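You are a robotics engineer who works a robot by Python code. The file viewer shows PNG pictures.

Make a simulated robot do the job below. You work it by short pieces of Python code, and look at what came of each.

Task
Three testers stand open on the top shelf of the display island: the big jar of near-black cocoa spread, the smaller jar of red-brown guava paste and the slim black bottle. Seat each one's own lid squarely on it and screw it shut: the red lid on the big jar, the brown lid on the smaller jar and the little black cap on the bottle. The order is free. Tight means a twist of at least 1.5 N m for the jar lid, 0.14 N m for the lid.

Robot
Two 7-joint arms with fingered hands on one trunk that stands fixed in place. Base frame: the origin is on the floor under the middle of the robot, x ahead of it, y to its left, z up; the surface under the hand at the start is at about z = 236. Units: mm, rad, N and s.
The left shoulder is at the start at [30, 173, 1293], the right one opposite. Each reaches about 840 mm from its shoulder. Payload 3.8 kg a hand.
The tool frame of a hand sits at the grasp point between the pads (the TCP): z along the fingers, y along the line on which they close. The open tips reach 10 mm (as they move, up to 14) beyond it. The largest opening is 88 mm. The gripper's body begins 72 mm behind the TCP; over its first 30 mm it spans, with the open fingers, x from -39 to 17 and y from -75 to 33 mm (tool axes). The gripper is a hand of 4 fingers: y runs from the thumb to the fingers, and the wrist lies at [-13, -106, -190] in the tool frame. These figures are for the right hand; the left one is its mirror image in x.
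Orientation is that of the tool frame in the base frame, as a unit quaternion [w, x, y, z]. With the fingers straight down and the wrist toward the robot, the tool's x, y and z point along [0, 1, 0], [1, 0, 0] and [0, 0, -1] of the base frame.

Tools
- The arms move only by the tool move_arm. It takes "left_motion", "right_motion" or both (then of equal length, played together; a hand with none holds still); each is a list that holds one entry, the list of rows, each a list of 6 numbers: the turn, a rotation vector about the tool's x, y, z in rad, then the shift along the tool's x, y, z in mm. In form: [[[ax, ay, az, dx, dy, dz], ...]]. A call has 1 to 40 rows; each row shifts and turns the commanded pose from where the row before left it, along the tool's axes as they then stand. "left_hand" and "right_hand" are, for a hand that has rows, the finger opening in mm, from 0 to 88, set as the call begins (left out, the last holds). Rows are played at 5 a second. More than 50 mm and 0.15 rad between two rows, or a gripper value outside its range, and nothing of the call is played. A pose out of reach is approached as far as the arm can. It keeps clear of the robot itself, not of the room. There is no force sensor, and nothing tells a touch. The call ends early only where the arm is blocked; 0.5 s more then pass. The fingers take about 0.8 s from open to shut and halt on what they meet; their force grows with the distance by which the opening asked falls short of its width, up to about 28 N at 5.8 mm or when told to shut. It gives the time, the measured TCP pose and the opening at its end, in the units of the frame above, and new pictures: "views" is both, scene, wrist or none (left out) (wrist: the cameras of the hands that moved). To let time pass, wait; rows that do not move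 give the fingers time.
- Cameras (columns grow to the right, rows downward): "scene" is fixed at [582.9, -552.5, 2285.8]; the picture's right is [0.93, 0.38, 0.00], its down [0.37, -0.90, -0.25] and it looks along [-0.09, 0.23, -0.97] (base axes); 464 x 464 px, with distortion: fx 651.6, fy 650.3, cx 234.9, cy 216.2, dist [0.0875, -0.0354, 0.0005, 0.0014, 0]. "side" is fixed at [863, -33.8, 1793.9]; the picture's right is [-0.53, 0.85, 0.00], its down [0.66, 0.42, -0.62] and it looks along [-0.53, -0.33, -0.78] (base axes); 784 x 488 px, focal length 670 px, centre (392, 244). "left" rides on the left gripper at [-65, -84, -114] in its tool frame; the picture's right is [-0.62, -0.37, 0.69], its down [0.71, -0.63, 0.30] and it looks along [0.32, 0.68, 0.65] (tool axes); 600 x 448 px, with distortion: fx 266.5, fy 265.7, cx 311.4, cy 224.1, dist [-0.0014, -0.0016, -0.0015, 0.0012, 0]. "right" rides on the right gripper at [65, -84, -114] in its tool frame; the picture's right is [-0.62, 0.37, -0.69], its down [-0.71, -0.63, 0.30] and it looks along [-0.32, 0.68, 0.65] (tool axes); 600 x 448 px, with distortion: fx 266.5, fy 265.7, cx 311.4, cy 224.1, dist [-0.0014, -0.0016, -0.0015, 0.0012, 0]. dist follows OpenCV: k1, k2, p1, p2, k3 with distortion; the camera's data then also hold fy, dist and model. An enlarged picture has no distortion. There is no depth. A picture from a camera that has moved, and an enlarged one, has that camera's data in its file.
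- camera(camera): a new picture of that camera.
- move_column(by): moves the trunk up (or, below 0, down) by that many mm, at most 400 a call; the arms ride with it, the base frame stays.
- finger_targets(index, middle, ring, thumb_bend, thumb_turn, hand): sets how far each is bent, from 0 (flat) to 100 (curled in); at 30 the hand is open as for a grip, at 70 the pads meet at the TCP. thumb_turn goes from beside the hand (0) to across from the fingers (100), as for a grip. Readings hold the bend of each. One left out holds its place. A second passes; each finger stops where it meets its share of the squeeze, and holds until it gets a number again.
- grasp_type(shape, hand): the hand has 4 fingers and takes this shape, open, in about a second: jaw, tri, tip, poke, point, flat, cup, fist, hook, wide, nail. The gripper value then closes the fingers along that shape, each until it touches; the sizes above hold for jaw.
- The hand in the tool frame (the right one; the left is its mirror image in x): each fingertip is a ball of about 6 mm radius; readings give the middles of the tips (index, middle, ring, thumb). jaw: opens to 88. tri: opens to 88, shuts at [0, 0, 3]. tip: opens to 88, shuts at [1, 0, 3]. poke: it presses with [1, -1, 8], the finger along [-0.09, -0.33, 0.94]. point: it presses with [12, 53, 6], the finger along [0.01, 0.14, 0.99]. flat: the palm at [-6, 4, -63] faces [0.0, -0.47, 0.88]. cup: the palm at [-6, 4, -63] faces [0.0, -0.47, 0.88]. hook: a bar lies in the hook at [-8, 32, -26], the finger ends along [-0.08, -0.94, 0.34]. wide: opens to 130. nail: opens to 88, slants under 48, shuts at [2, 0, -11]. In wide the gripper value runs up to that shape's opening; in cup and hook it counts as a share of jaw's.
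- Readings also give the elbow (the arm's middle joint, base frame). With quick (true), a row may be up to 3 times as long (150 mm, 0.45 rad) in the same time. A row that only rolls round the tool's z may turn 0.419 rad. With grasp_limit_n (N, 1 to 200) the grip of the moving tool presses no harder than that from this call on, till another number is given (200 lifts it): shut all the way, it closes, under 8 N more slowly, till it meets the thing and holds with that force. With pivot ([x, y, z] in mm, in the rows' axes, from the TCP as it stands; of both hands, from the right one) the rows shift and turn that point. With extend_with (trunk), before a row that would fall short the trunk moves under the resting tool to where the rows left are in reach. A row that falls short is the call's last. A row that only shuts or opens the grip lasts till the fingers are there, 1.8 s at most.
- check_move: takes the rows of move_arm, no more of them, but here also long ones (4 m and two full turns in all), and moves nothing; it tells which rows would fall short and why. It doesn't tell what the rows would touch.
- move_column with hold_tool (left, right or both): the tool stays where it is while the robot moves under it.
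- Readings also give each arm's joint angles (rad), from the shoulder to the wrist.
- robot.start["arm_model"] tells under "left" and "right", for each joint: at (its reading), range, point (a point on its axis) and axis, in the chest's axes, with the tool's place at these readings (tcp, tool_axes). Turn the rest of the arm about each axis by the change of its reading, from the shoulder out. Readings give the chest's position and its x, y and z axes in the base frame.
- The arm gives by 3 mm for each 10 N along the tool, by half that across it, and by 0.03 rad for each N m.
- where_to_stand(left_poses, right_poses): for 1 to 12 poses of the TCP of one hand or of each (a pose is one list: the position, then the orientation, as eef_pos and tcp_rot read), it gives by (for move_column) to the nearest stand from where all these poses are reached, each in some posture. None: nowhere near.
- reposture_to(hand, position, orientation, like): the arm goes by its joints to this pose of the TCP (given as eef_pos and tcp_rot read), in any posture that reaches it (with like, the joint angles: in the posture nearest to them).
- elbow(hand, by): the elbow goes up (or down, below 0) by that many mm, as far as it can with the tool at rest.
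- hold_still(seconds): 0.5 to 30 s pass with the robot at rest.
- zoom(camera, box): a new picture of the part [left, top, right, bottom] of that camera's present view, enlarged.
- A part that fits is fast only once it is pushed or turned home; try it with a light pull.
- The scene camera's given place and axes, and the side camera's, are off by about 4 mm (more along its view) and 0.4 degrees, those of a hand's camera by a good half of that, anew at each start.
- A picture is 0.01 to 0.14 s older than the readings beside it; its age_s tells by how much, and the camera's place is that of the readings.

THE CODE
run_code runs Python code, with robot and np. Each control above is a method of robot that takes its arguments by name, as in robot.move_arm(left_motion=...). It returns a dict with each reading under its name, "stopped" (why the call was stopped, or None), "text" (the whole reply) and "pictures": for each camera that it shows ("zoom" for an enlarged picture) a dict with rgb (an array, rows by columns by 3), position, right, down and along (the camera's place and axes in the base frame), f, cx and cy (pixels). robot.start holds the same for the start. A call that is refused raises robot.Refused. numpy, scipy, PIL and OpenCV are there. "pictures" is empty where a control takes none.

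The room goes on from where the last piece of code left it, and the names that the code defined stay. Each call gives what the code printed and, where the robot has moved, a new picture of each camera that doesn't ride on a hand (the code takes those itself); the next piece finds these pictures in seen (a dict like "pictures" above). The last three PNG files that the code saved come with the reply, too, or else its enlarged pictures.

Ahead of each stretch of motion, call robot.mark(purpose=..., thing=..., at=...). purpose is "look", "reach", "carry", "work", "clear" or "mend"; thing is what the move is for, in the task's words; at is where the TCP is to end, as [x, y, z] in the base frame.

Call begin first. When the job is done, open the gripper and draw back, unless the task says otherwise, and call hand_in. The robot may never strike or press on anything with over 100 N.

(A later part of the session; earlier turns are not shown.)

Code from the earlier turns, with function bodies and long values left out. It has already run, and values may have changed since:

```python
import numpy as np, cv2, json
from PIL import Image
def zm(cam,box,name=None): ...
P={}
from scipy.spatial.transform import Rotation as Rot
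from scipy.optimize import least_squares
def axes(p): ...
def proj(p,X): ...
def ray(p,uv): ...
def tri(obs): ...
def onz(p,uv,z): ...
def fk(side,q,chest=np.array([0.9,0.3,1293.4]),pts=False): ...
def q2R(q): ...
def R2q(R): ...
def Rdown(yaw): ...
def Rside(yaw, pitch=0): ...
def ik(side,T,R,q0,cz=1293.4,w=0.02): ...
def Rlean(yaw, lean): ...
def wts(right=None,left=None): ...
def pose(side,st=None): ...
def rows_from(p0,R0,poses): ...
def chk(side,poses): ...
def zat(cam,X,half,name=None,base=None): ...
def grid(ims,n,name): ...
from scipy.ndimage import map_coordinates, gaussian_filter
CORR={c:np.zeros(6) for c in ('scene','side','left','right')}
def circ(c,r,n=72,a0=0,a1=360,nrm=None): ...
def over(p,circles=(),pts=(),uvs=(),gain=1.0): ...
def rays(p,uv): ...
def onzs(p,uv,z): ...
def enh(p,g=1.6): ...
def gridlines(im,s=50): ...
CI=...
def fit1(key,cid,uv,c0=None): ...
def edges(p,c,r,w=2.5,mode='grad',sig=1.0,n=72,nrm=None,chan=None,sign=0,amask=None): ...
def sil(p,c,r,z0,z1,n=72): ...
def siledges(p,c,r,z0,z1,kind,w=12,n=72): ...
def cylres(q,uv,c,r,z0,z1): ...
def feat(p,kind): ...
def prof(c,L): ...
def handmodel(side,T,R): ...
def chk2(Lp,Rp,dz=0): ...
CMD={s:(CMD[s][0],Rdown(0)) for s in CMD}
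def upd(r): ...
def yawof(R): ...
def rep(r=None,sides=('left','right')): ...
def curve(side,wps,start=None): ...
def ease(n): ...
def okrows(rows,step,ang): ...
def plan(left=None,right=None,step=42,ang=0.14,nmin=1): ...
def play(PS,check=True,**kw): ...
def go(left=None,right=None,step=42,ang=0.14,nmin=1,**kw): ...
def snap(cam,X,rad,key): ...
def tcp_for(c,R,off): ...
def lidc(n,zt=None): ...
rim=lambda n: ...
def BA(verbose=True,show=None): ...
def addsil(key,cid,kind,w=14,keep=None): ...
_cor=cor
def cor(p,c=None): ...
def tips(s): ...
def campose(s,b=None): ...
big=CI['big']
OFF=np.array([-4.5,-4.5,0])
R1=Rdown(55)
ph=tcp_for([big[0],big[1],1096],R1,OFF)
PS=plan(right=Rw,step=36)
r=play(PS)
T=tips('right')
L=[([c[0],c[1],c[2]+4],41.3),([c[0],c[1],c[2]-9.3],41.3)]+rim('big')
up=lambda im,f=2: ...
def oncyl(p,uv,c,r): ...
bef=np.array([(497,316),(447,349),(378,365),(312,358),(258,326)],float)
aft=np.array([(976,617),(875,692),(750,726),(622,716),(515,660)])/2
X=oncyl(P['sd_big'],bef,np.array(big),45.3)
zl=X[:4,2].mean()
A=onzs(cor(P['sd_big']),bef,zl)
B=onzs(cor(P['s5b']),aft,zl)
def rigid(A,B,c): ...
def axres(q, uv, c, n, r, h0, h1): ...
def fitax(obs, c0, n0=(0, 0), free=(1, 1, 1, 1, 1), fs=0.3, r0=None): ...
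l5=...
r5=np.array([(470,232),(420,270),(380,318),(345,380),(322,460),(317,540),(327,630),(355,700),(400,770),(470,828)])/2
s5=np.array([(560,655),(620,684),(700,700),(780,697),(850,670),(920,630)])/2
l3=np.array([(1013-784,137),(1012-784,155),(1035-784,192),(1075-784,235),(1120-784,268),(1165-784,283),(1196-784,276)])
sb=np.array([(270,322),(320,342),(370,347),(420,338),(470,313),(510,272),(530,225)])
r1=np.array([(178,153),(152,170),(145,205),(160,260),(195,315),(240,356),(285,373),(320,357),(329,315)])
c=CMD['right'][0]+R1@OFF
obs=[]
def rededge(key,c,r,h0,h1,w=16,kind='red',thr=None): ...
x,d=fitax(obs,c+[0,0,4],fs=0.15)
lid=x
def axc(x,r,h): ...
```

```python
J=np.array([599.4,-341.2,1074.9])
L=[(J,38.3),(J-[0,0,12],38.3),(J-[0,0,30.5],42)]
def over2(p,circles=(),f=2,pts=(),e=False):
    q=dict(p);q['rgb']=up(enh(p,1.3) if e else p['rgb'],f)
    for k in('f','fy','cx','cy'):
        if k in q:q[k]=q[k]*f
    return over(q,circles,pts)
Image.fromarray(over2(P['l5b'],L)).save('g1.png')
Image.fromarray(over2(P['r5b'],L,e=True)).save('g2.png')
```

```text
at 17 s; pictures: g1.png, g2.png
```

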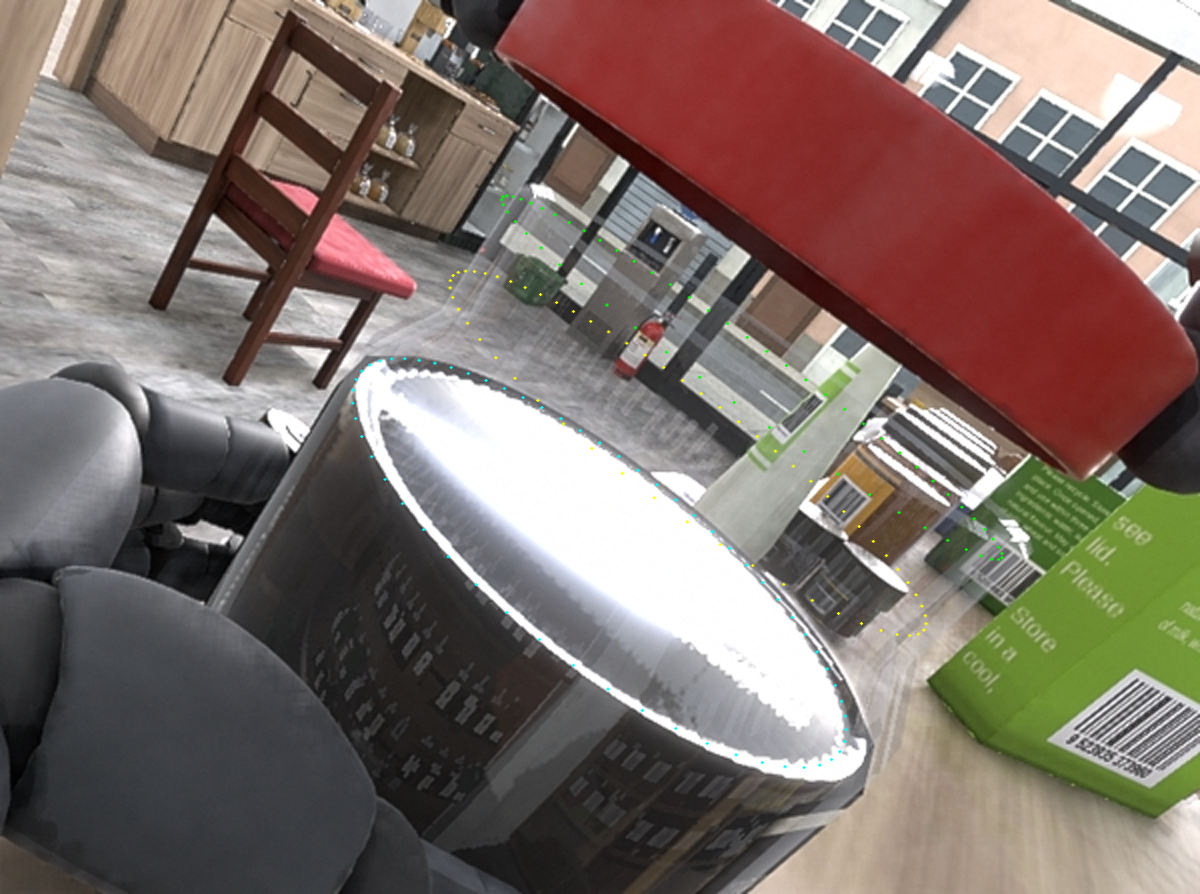

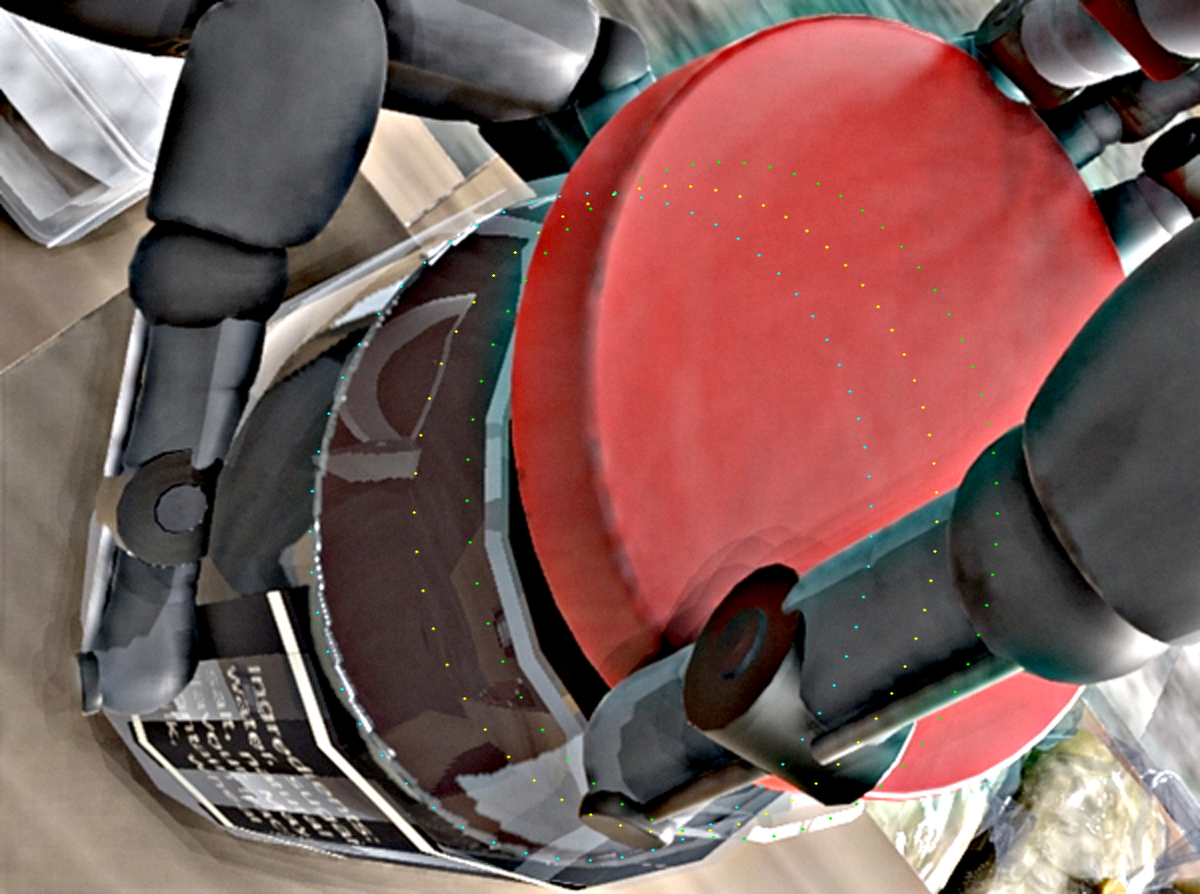

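```python
def crop(im,box,f): 
    l,t,r,b=box; o=cv2.resize(im[t:b,l:r],None,fx=f,fy=f,interpolation=cv2.INTER_CUBIC); return o
snap('side',[610,-330,965],50,'s5c')
grid([crop(P['r_big']['rgb'],(150,270,450,420),3),crop(P['r1_big']['rgb'],(60,297,360,447),3)],1,'g1.png')
grid([enh(P['c5b']),enh(P['sc_big'])],2,'g2.png')
Image.fromarray(over2(P['s5c'],[([599.4,-341.2,959],44),([600.5,-333.4,959],44)],f=2,e=True)).save('g3.png')
```

```text
at 17 s; pictures: g1.png, g2.png, g3.png
```

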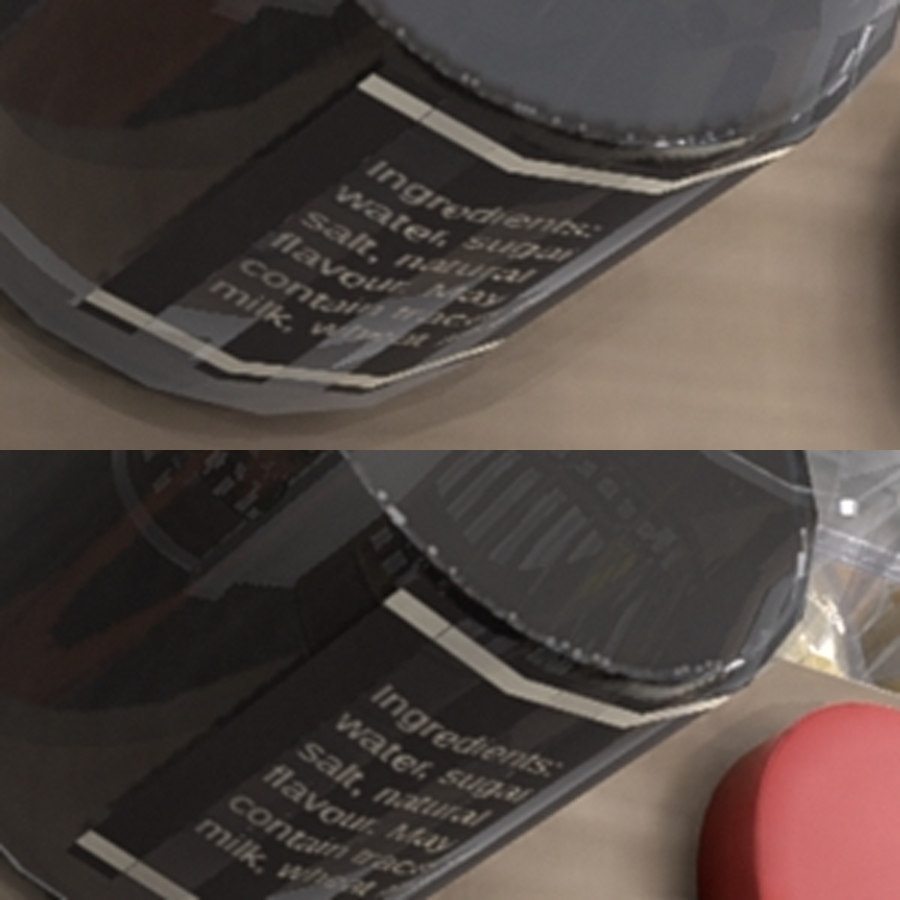

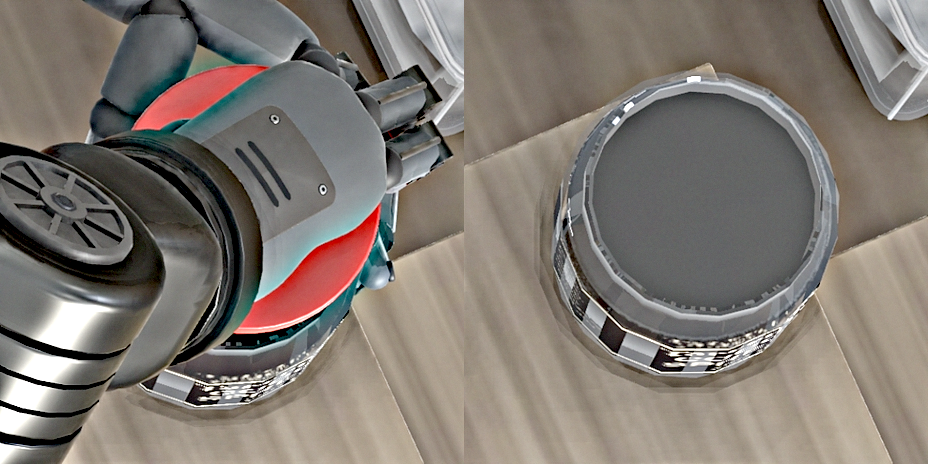

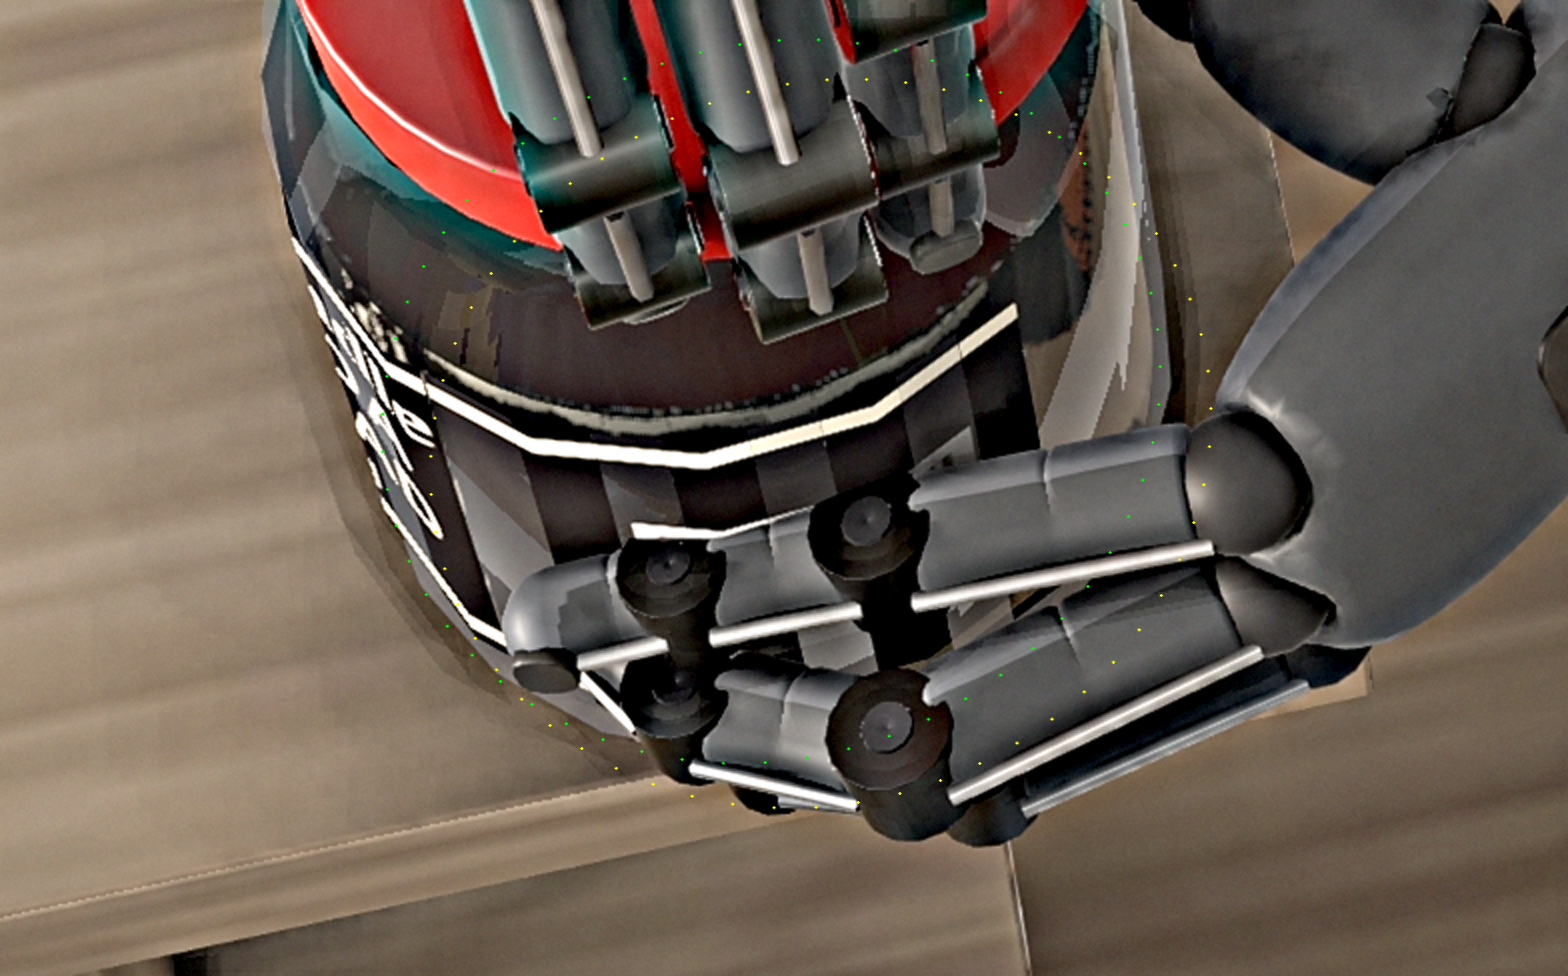

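```python
c0=np.array(CI['big'][:3])
XS=oncyl(P['sd_big'],np.array([(497,316),(447,349),(378,365),(312,358),(258,326),(292,419)],float),c0,45.3)
XR=oncyl(P['r_big'],np.array([(366,80),(522,167),(668,188),(238,369),(372,382)])/3+[150,270],c0,45.3)
XR1=oncyl(P['r1_big'],np.array([(393,146),(513,236),(637,270)])/3+[60,297],c0,45.3)
print(XS.round(1),XR.round(1),XR1.round(1),sep='\n')
US=np.array([(1013,310),(877,413),(708,461),(530,446),(388,371),(472,625)])/2
UR=np.array([(275,593),(325,745),(432,852),(143,745),(228,825)])/2
rimR=np.array([(512,340),(497,420),(497,530),(520,625),(545,685),(575,728)])/2
rimL=np.array([(527,188),(540,186),(1030,545)])/2
def jarfit(pobs,cobs,c0,x0=None):
    Q={k:cor(P[k]) for k,*_ in pobs+cobs}; keys=[k for k in Q if P[k]['cam'] in('left','right')]
    def f(v,det=False):
        R=Rot.from_rotvec(v[3:6]/100).as_matrix();c=c0+v[:3];out=[]
        sh={k:v[6+2*i:8+2*i] for i,k in enumerate(keys)}
        for k,X,U in pobs:
            q=Q[k];Y=(X-c0)@R.T+c; s=(c-q['position'])@q['along']/q['f']; out.append(((proj(q,Y)-U)*s+sh.get(k,0)).ravel()/0.5)
        for k,U,r,h0,h1 in cobs:
            q=Q[k];s=(c-q['position'])@q['along']/q['f']; out.append(axres(q,U-sh.get(k,0)/s,c,R[:,2],r,h0,h1)/0.5)
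        out.append(v[6:]/0.8)
        return out if det else np.concatenate(out)
    n=6+2*len(keys); jac=lambda v:np.stack([(f(v+0.05*e)-f(v-0.05*e))/0.1 for e in np.eye(n)],1)
    s=least_squares(f,np.zeros(n) if x0 is None else np.r_[x0,np.zeros(n-6)],jac=jac,loss='soft_l1')
    sd=np.sqrt(np.diag(np.linalg.pinv(s.jac.T@s.jac)))
    R=Rot.from_rotvec(s.x[3:6]/100).as_matrix()
    print('rim centre',(c0+s.x[:3]).round(1),'axis',R[:,2].round(3),'turn',np.degrees(s.x[5]/100).round(1),'sd',sd[:6].round(1),'view shifts',s.x[6:].round(1)); print([np.round(o*0.5,1).tolist() for o in f(s.x,True)])
    return c0+s.x[:3],R
Jc,JR=jarfit([('s5c',XS,US),('r5b',XR,UR)],[('r5b',rimR,37.1,0,0),('l5b',rimL,38.3,0,0),('l5b',np.array([(490,240),(462,280),(975,592),(940,625)])/2,38.3,-14,0)],c0,[-1,-8,0,0,0,0])
print('base centre',(Jc-116*JR[:,2]).round(1))
L=[(Jc,38.3,JR[:,2]),(Jc-14*JR[:,2],38.3,JR[:,2]),(Jc-30.5*JR[:,2],42,JR[:,2])]
grid([over(P['l5b'],L),over(P['r5b'],L),over(P['c5b'],L+[(Jc-116*JR[:,2],44,JR[:,2])])],2,'g1.png')
```

```text
[[ 608.3 -288.8 1038.1]
 [ 623.5 -294.4 1038.8]
 [ 637.3 -306.9 1039.7]
 [ 644.8 -323.6 1038.4]
 [ 645.  -342.  1037.6]
 [ 645.4 -339.5  979.6]]
[[ 555.9 -340.9 1038.4]
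 [ 562.5 -358.1 1038.6]
 [ 574.4 -370.5 1039.1]
 [ 562.5 -358.   975.1]
 [ 573.2 -369.6  976.5]]
[[ 555.8 -340.7 1038.6]
 [ 561.9 -357.1 1038.6]
 [ 574.1 -370.2 1039.7]]
rim centre [ 599.9 -340.7 1076.8] axis [-0.001  0.008  1.   ] turn 3.7 sd [0.3 0.4 0.6 0.5 0.5 0.7] view shifts [0.  0.2 2.2 0.3]
[[-0.1, 0.2, 0.9, -0.8, -0.1, -0.4, 0.1, 0.3, -0.6, 0.3, -0.1, -0.7], [-0.2, -0.3, 0.3, 0.4, -0.1, -0.2, 0.4, 0.1, -0.2, -0.2], [0.6, -0.1, -0.3, -0.3, 0.1, 0.1], [-0.4, 0.3, 0.4], [-0.2, 0.2, -0.0, -0.0], [0.0, 0.1, 1.4, 0.2]]
base centre [ 600.  -341.6  960.8]
at 17 s; pictures: g1.png
```

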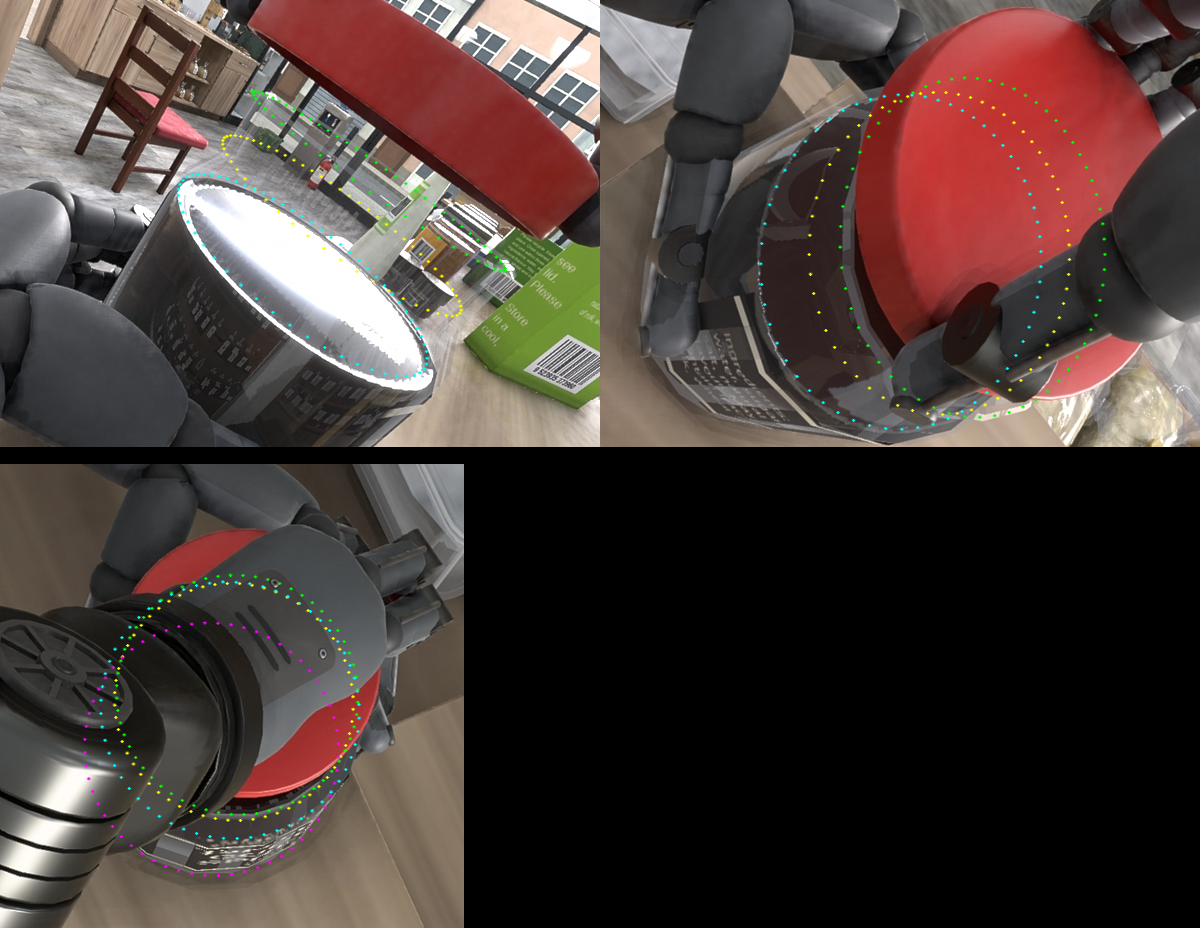

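```python
def sil2(p,c,n,r,h0,h1,N=120):
    q=cor(p); n=np.array(n,float);n/=np.linalg.norm(n)
    uv=np.vstack([proj(q,circ(np.array(c)+h*n,r,180,nrm=n)) for h in(h0,h1)])
    h=cv2.convexHull(uv.astype(np.float32))[:,0].astype(float); h=np.vstack([h,h[:1]])
    s=np.r_[0,np.cumsum(np.linalg.norm(np.diff(h,axis=0),axis=1))]; t=np.linspace(0,s[-1],N,endpoint=False)
    f=lambda t:np.stack([np.interp(t%s[-1],s,h[:,0]),np.interp(t%s[-1],s,h[:,1])],1)
    u=f(t); tg=f(t+2)-f(t-2); nr=np.stack([tg[:,1],-tg[:,0]],1); nr/=np.linalg.norm(nr,axis=1)[:,None]
    nr*=np.sign(((u-u.mean(0))*nr).sum(1))[:,None]; return u,nr
def liedges(key,c,n,r,h,kind='red',w=10,gmin=0.03,keep=None):
    p=P[key];u,nr=sil2(p,c,n,r,-h,0);F=feat(p,kind);ds=np.linspace(-w,w,4*w+1);out=[];H,W=F.shape
    for a,b in zip(u,nr):
        L=a+ds[:,None]*b-0.5
        if L.min()<2 or L[:,0].max()>W-3 or L[:,1].max()>H-3: continue
        v=map_coordinates(F,[L[:,1],L[:,0]],order=1); g=-np.gradient(v)*2; j=int(np.argmax(g))
        if 1<j<len(ds)-2 and g[j]>gmin and (keep is None or keep(*(L[j]+0.5))): out.append(L[j]+0.5)
    return np.array(out)
def joint(lobs,lr,lh,lc0,pobs,cobs,c0,j0,zsig=1.0,tsig=0.02,verbose=True,ln0=(0,0)):
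    keys=sorted({k for k,*_ in lobs+pobs+cobs}); gk=lambda p:(p['cam'],tuple(np.round(p['position'],1)))
    grp=sorted({gk(P[k]) for k in keys if P[k]['cam'] in('left','right')})
    gs=np.array([.9,.9,.9,.003,.003,.003]); c0=np.array(c0,float);lc0=np.array(lc0,float)
    def f(v,det=False):
        Q={k:(_cor(P[k],CORR[P[k]['cam']]+(v[11+6*grp.index(gk(P[k])):][:6]*gs if gk(P[k]) in grp else 0))) for k in keys}
        R=Rot.from_rotvec(v[3:6]/100).as_matrix();c=c0+v[:3];lc=lc0+v[6:9];ln=[v[9]/100,v[10]/100,1];out=[]
        for k,X,U in pobs:
            q=Q[k];Y=(X-c0)@R.T+c; s=(c-q['position'])@q['along']/q['f']; out.append(((proj(q,Y)-U)*s).ravel()/0.5)
        for k,U,r,h0,h1 in cobs: out.append(axres(Q[k],U,c,R[:,2],r,h0,h1)/0.5)
        for k,U in lobs: out.append(axres(Q[k],U,lc,ln,lr,-lh,0)/0.3*np.sqrt(min(1,12/len(U))))
        out+=[v[11:],np.r_[v[2]/zsig,v[3:5]/100/tsig,v[5]/100]]
        return out if det else np.concatenate(out)
    n=11+6*len(grp); jac=lambda v:np.stack([(f(v+0.05*e)-f(v-0.05*e))/0.1 for e in np.eye(n)],1)
    x0=np.zeros(n);x0[:3]=np.array(j0)-c0;x0[9:11]=ln0
    s=least_squares(f,x0,jac=jac,loss='soft_l1',max_nfev=25);v=s.x
    R=Rot.from_rotvec(v[3:6]/100).as_matrix();c=c0+v[:3];lc=lc0+v[6:9];ln=np.array([v[9]/100,v[10]/100,1]);ln/=np.linalg.norm(ln)
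    if verbose:
        print('rim',c.round(1),'axis',R[:,2].round(3),'turn',np.degrees(v[5]/100).round(1));print('lid top',lc.round(1),'axis',ln.round(3),'lid bottom - rim',(lc-lh*ln-c).round(1))
        print('views',v[11:].round(1)); print([(o[0],round(float(np.median(abs(e))),1)) for o,e in zip(pobs+cobs+lobs,f(v,True))])
    return c,R,lc,ln
ln=np.array([lid[3]/100,lid[4]/100,1])
lobs=[(k,liedges(k,lid[:3],ln,41.3,13.3,keep=kp)) for k,kp in (('r5',lambda u,v:not(180<u<300 and v>330)),('l5',None),('s5',lambda u,v:not(320<u<510 and v>320)),('c5',None))]
pobs=[('s5c',XS,US),('r5b',XR,UR)]
cobs=[('r5b',rimR,37.1,0,0),('l5b',rimL,38.3,0,0),('l5b',np.array([(490,240),(462,280),(975,592),(940,625)])/2,38.3,-14,0)]
Jc,JR,lc,ln=joint(lobs,41.3,13.3,lid[:3],pobs,cobs,c0,Jc,ln0=lid[3:5])
grid([over(P[k],uvs=u) for k,u in lobs],2,'g1.png')
```

```text
rim [ 599.6 -341.  1075.8] axis [-0.001  0.007  1.   ] turn 3.5
lid top [ 599.4 -333.4 1099.1] axis [ 0.014 -0.04   0.999] lid bottom - rim [-0.3  8.1 10. ]
views [-1.1  0.2  1.8 -0.  -0.6  0.4 -0.9 -0.1  0.3 -0.1 -0.4 -0.3]
[('s5c', 0.6), ('r5b', 0.4), ('r5b', 0.3), ('l5b', 0.5), ('l5b', 1.3), ('r5', 0.4), ('l5', 0.1), ('s5', 0.4), ('c5', 0.8)]
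at 17 s; pictures: g1.png
```

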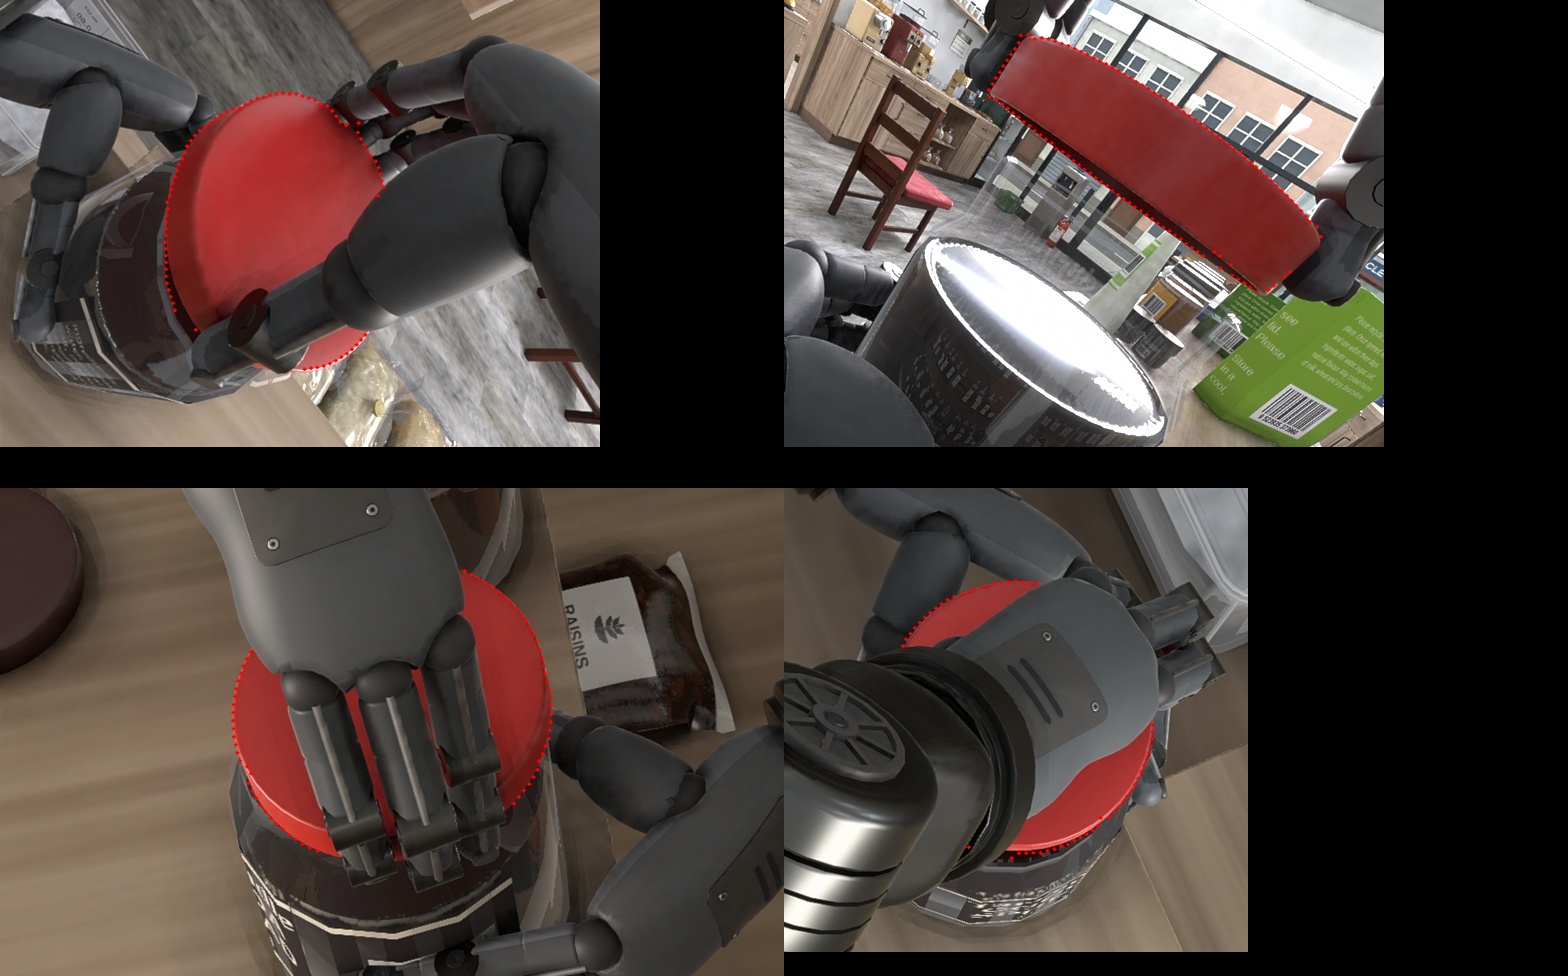

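```python
def align(lc,ln,tc,tn=(0,0,1)):
    p,R=CMD['right'];tn=np.array(tn,float);tn/=np.linalg.norm(tn);D=Rot.from_rotvec(np.cross(ln,tn)).as_matrix()
    return np.array(tc)+D@(p-lc),D@R
tc=np.array([Jc[0],Jc[1],lc[2]-8])
p1,Ra=align(lc,ln,tc,(0,0.003,1))
robot.mark(purpose='carry',thing='red lid',at=[float(v) for v in (p1-[0,0,9]).round(0)])
r=go(right=[(p1,Ra)],nmin=3); rep(r)
def look4(tag,c,rad=62):
    snap('right',c,rad+8,'r'+tag);snap('left',np.array(c)-[0,0,12],rad,'l'+tag);snap('side',np.array(c)-[0,0,20],rad+6,'s'+tag);snap('scene',c,rad+8,'c'+tag)
look4('6',tc)
L=[(tc,41.3),(tc-[0,0,13.3],41.3),(Jc,38.3)]
grid([over(P[k+'6'],L) for k in 'rlsc'],2,'g1.png'); Image.fromarray(up(P['l6']['rgb'])).save('g2.png')
```

```text
t 18.0 stopped: None
left [ 603.  -337.4 1006.9] err [ 0.4  1.6 -0.3] rot err(base) [-0.0045  0.0001 -0.0014] w 78.1 bend [31.0, 37.0, 38.0, 35.0, 97.0]
   tips [[-5.2, 49.2, 3.2], [8.8, 42.5, 3.8], [22.4, 42.7, 0.6], [0.5, -53.2, 0.4]] q [-0.894, 1.595, -0.487, 1.08, 0.309, -0.682, 1.531] elbow [243.8, -67.0, 1210.0]
right [ 599.9 -335.5 1089.9] err [ 0.3 -0.7  2.2] rot err(base) [-0.0002 -0.0021 -0.001 ] w 81.6 bend [37.0, 38.0, 41.0, 33.0, 98.0]
   tips [[5.1, 40.8, 3.9], [-10.2, 40.9, 3.6], [-23.2, 38.2, 1.0], [0.3, -48.8, 2.6]] q [0.625, 0.84, 0.611, 0.942, -0.218, 1.134, -1.239] elbow [250.9, -367.7, 1299.6]
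chest [0.4, 0.3, 1163.1]
at 18 s; pictures: scene, side, g1.png, g2.png
```

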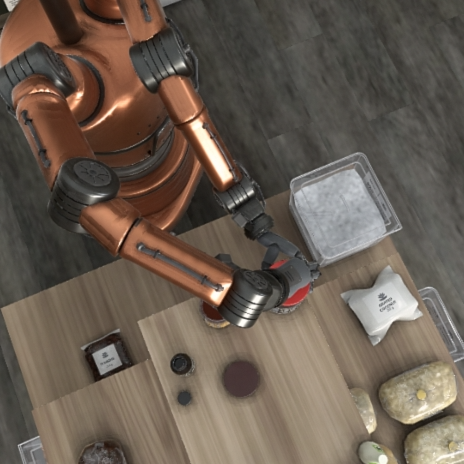

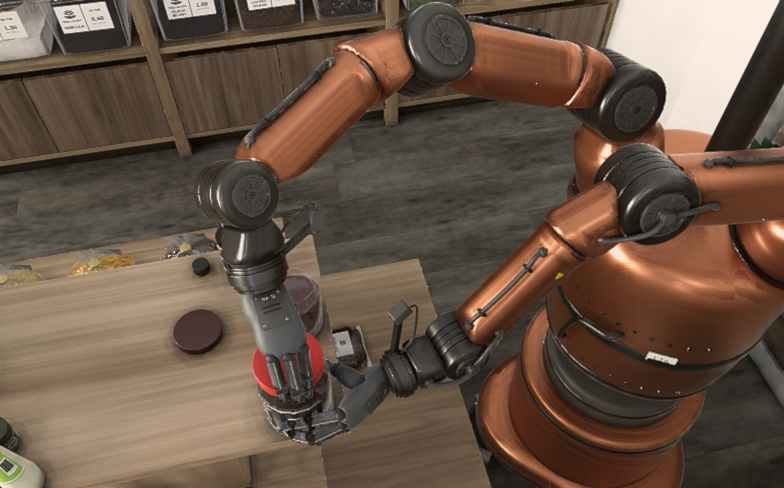

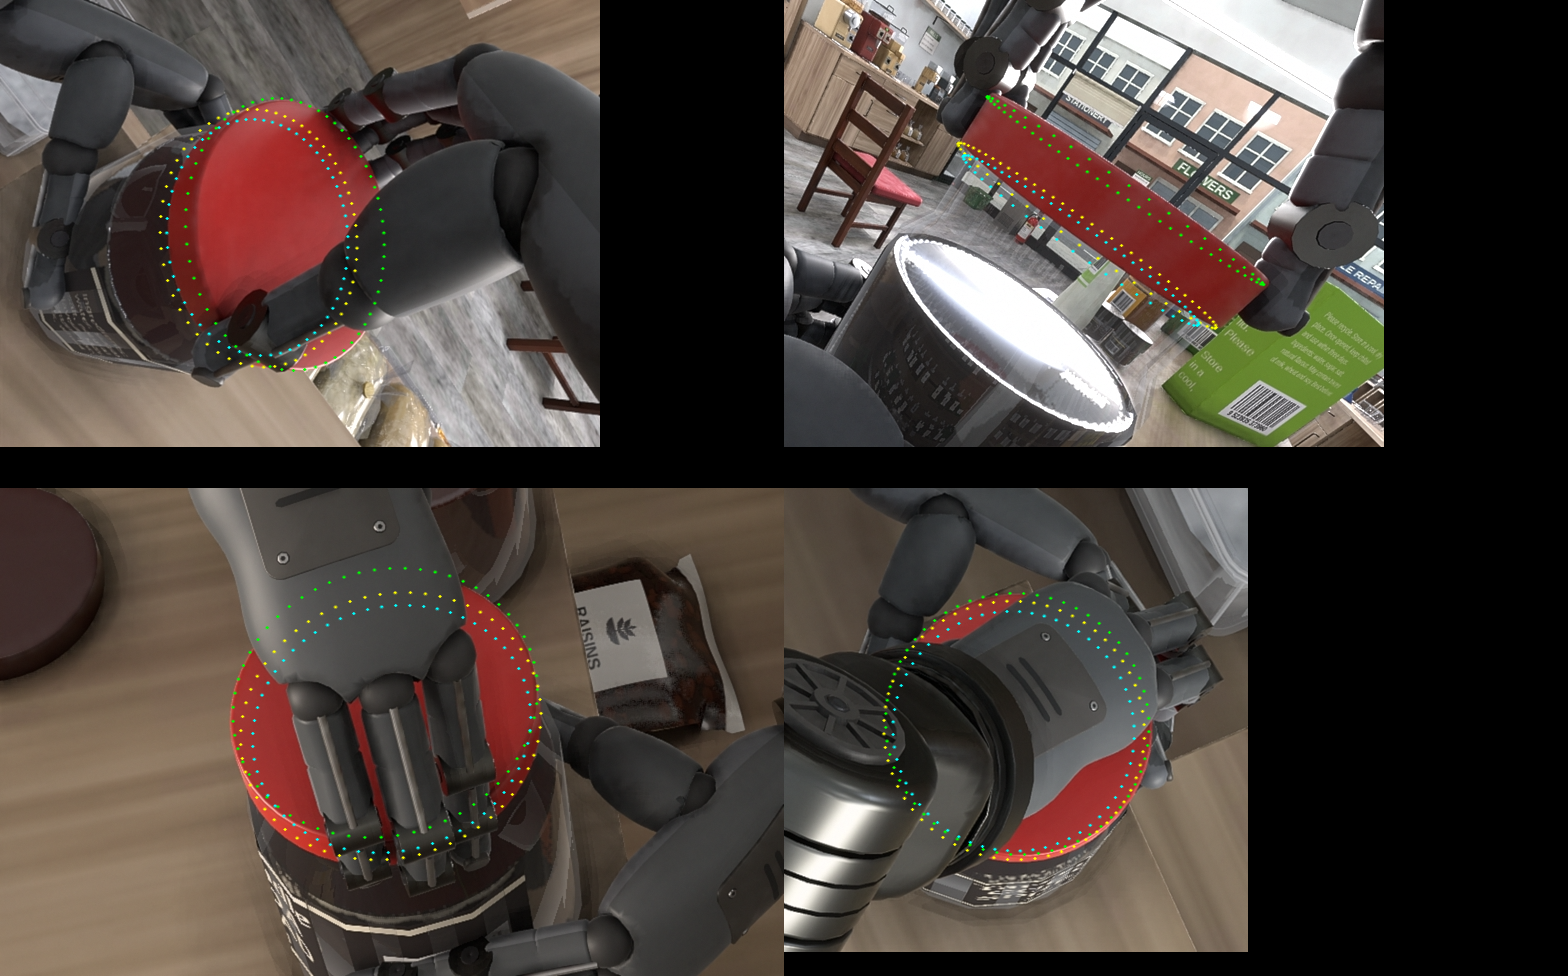

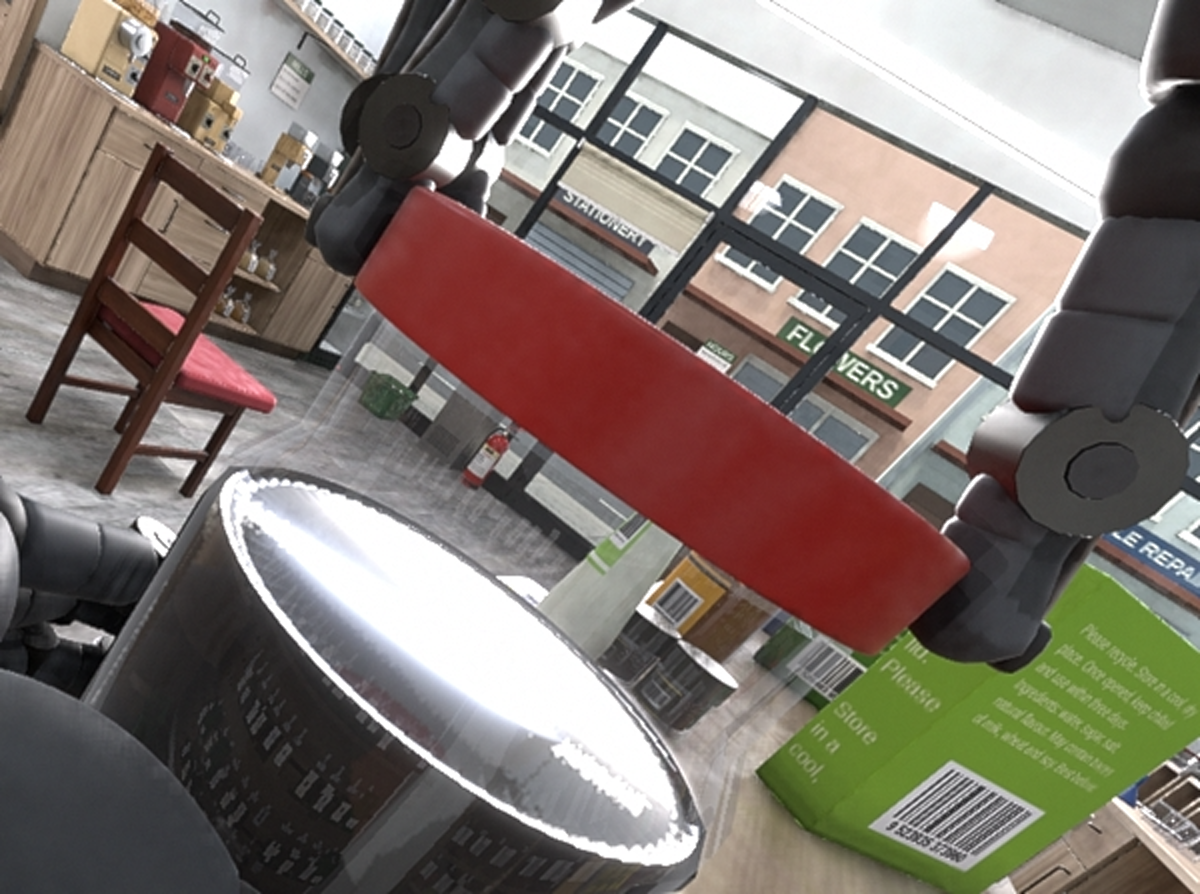

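```python
lobs=[(k,liedges(k,tc,[0,0,1],41.3,13.3,keep=kp,w=14)) for k,kp in (('r6',lambda u,v:not(180<u<300 and v>320)),('l6',None),('s6',lambda u,v:not(320<u<510 and v>320)),('c6',None))]
print(P['l6']['position'],P['l5b']['position'])
P['l6']['position']=P['l5b']['position']
for a in('right','down','along'): P['l6'][a]=P['l5b'][a]
Jc,JR,lc,ln=joint(lobs,41.3,13.3,tc,pobs,cobs,c0,Jc)
```

```text
[ 487.2 -269.4 1087.2] [ 487.2 -269.4 1087.1]
rim [ 600.2 -341.1 1075.8] axis [0.002 0.006 1.   ] turn 4.0
lid top [ 600.9 -340.7 1090.2] axis [ 0.003 -0.008  1.   ] lid bottom - rim [0.7 0.5 1.1]
views [-1.1 -0.1  3.  -0.1 -0.5 -0.1 -0.7 -0.3 -0.2 -0.  -0.9  0.  -0.2  0.4
  0.1 -0.  -0.   0.1]
[('s5c', 0.7), ('r5b', 0.5), ('r5b', 0.3), ('l5b', 0.8), ('l5b', 1.6), ('r6', 0.2), ('l6', 0.1), ('s6', 0.5), ('c6', 0.6)]
at 18 s; pictures: none, as the robot has not moved
```

```python
tc=np.array([Jc[0]+0.2,Jc[1]+0.1,lc[2]-11])
p2,Ra=align(lc,ln,tc,(0.001,-0.002,1))
r=go(right=[(p2,Ra)],nmin=4); rep(r)
look4('7',tc)
L=[(tc,41.3),(tc-[0,0,13.3],41.3)]
grid([over(P[k+'7'],L) for k in 'rlsc'],2,'g1.png')
def lidfit(tag,c,r,h,kind='red',w=20,keeps={},cams='rlsc',**kw):
    lobs=[(k+tag,liedges(k+tag,c,[0,0,1],r,h,kind,keep=keeps.get(k),w=w,**kw)) for k in cams]
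    lobs=[o for o in lobs if len(o[1])>4]
    x,d=fitax([(k,u,r,-h,0) for k,u in lobs],c,fs=0.15); print('lid top',x[:3],'tilt%',x[3:5],d); return x
print(lidfit('6',lc,41.3,13.3)); x7=lidfit('7',tc,41.3,13.3)
```

```text
t 19.1 stopped: None
left [ 603.1 -337.2 1007. ] err [ 0.5  1.8 -0.2] rot err(base) [-0.0009 -0.0024 -0.0004] w 78.8 bend [30.0, 37.0, 38.0, 35.0, 97.0]
   tips [[-5.2, 49.2, 3.2], [8.8, 42.5, 3.8], [22.4, 42.7, 0.6], [0.5, -53.2, 0.4]] q [-0.894, 1.597, -0.489, 1.079, 0.311, -0.682, 1.529] elbow [243.8, -67.0, 1210.0]
right [ 599.5 -335.  1077.3] err [0.4 0.2 0.6] rot err(base) [-0.001  -0.0002 -0.0029] w 81.6 bend [37.0, 38.0, 41.0, 33.0, 98.0]
   tips [[3.9, 41.5, 4.0], [-10.2, 40.9, 3.6], [-23.2, 38.2, 1.0], [1.4, -49.1, 2.8]] q [0.637, 0.838, 0.607, 0.979, -0.222, 1.096, -1.246] elbow [251.3, -369.6, 1299.2]
chest [0.3, 0.4, 1163.1]
lid top [ 601.07 -340.86 1091.53] tilt% [ 1.32 -0.98] [('r6', 0.33, -0.22), ('l6', 0.33, 0.27), ('s6', 0.59, 0.3), ('c6', 0.31, 0.26)]
[ 6.01070e+02 -3.40860e+02  1.09153e+03  1.32000e+00 -9.80000e-01
  0.00000e+00]
lid top [ 599.73 -341.05 1080.04] tilt% [ 3.37 -2.79] [('r7', 0.33, 0.04), ('l7', 0.27, -0.02), ('s7', 0.44, 0.34), ('c7', 0.51, 0.51)]
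at 19 s; pictures: scene, side, g1.png
```

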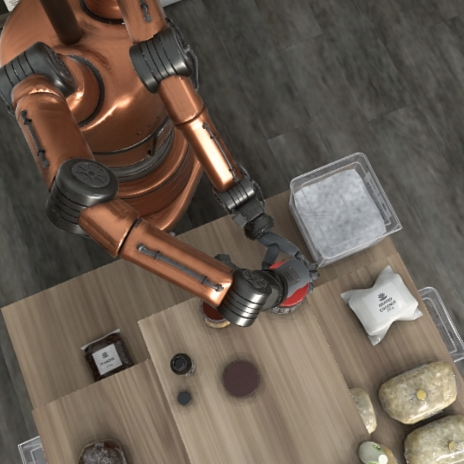

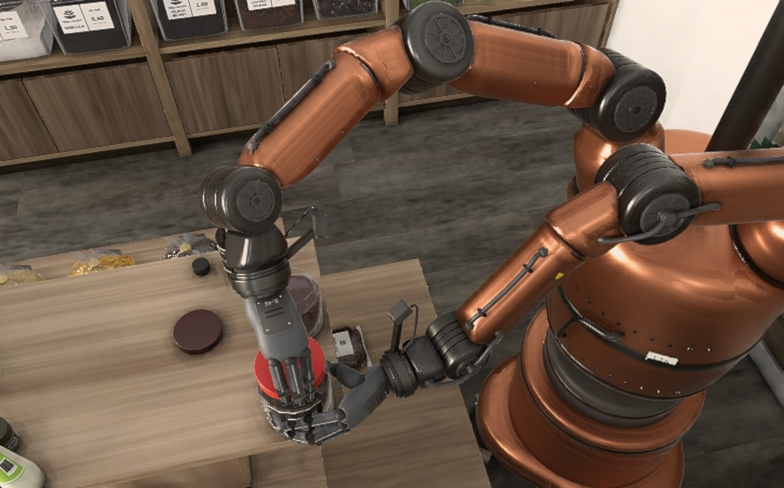

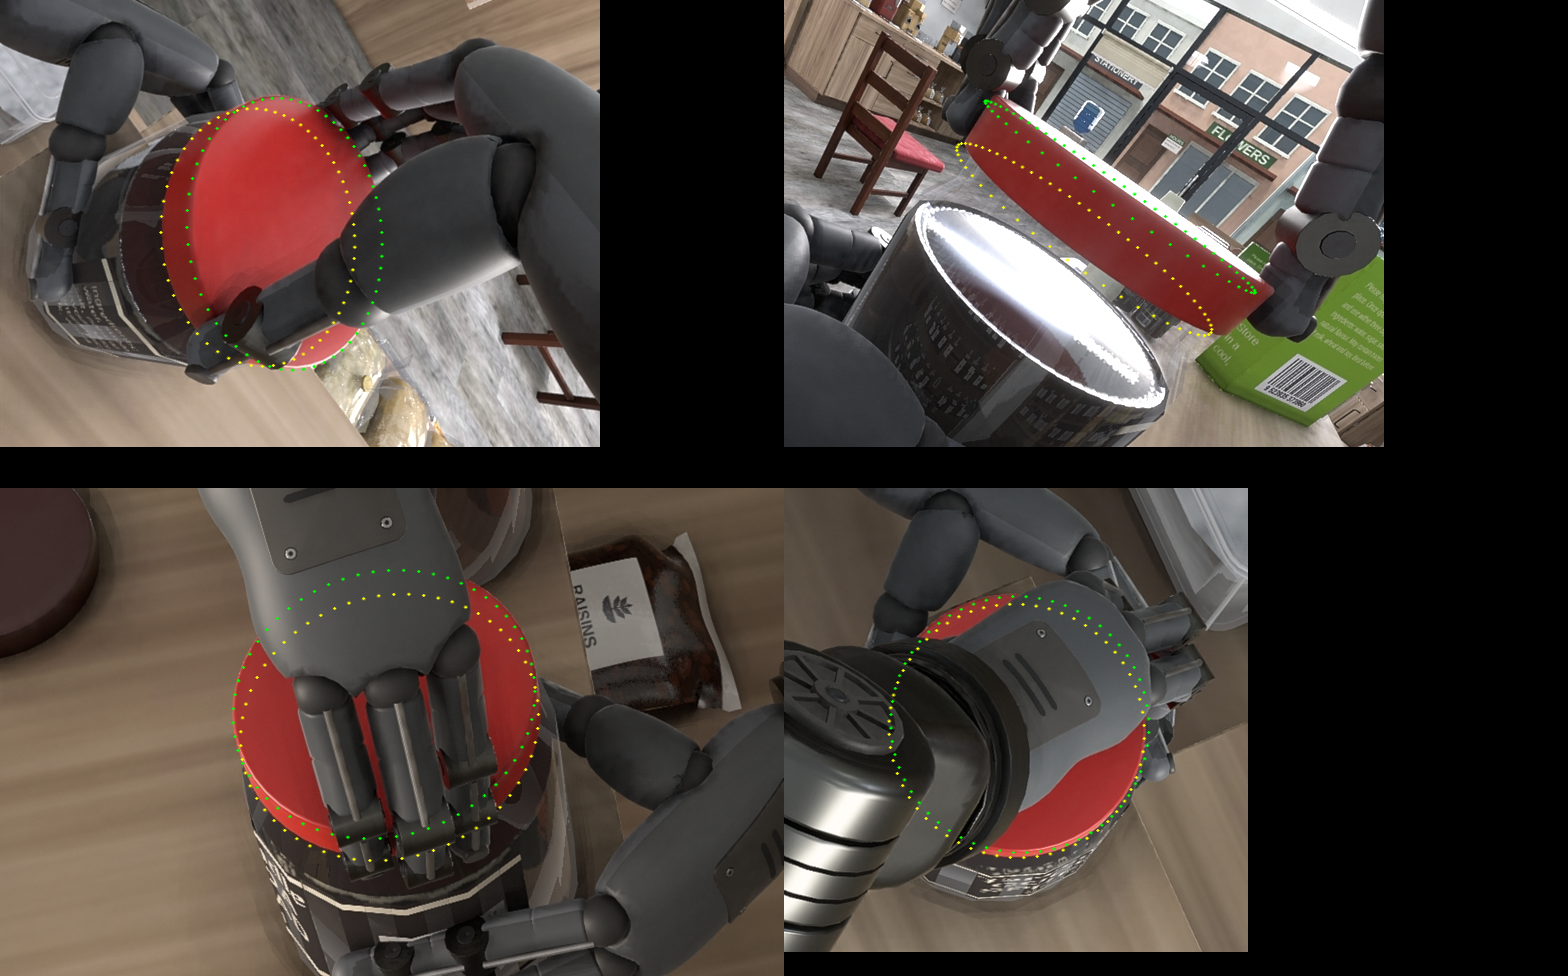

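```python
print(P['l7']['position'],P['l7']['along'],P['l5b']['along'])
def samepose(k,k0):
    for a in('position','right','down','along'): P[k][a]=P[k0][a]
samepose('l7','l5b')
x=x7;n7=np.array([x[3]/100,x[4]/100,1])
lobs=[(k,liedges(k,x[:3],n7,41.3,13.3,keep=kp,w=14)) for k,kp in (('r7',lambda u,v:not(180<u<300 and v>320)),('l7',lambda u,v:v>0.7*(u-205)+115 or u<210),('s7',lambda u,v:not(320<u<510 and v>320)),('c7',None))]
Jc,JR,lc,ln=joint(lobs,41.3,13.3,x[:3],pobs,cobs,c0,Jc)
Image.fromarray(up(over(P['l7'],uvs=lobs[1][1]))).save('g2.png')
```

```text
[ 487.2 -269.3 1087.2] [ 0.849  -0.3338 -0.4096] [ 0.8484 -0.3348 -0.4101]
rim [ 600.1 -341.1 1075.8] axis [0.002 0.006 1.   ] turn 4.0
lid top [ 599.5 -341.1 1080.1] axis [ 0.003 -0.004  1.   ] lid bottom - rim [-0.6  0.1 -9. ]
views [-1.1  0.   2.8 -0.  -0.5  0.1  0.2  0.2 -0.9 -0.5 -0.3 -0.2 -0.2  0.4
  0.  -0.  -0.   0.1]
[('s5c', 0.7), ('r5b', 0.5), ('r5b', 0.3), ('l5b', 0.8), ('l5b', 1.4), ('r7', 0.2), ('l7', 0.1), ('s7', 0.5), ('c7', 0.7)]
at 19 s; pictures: g2.png
```

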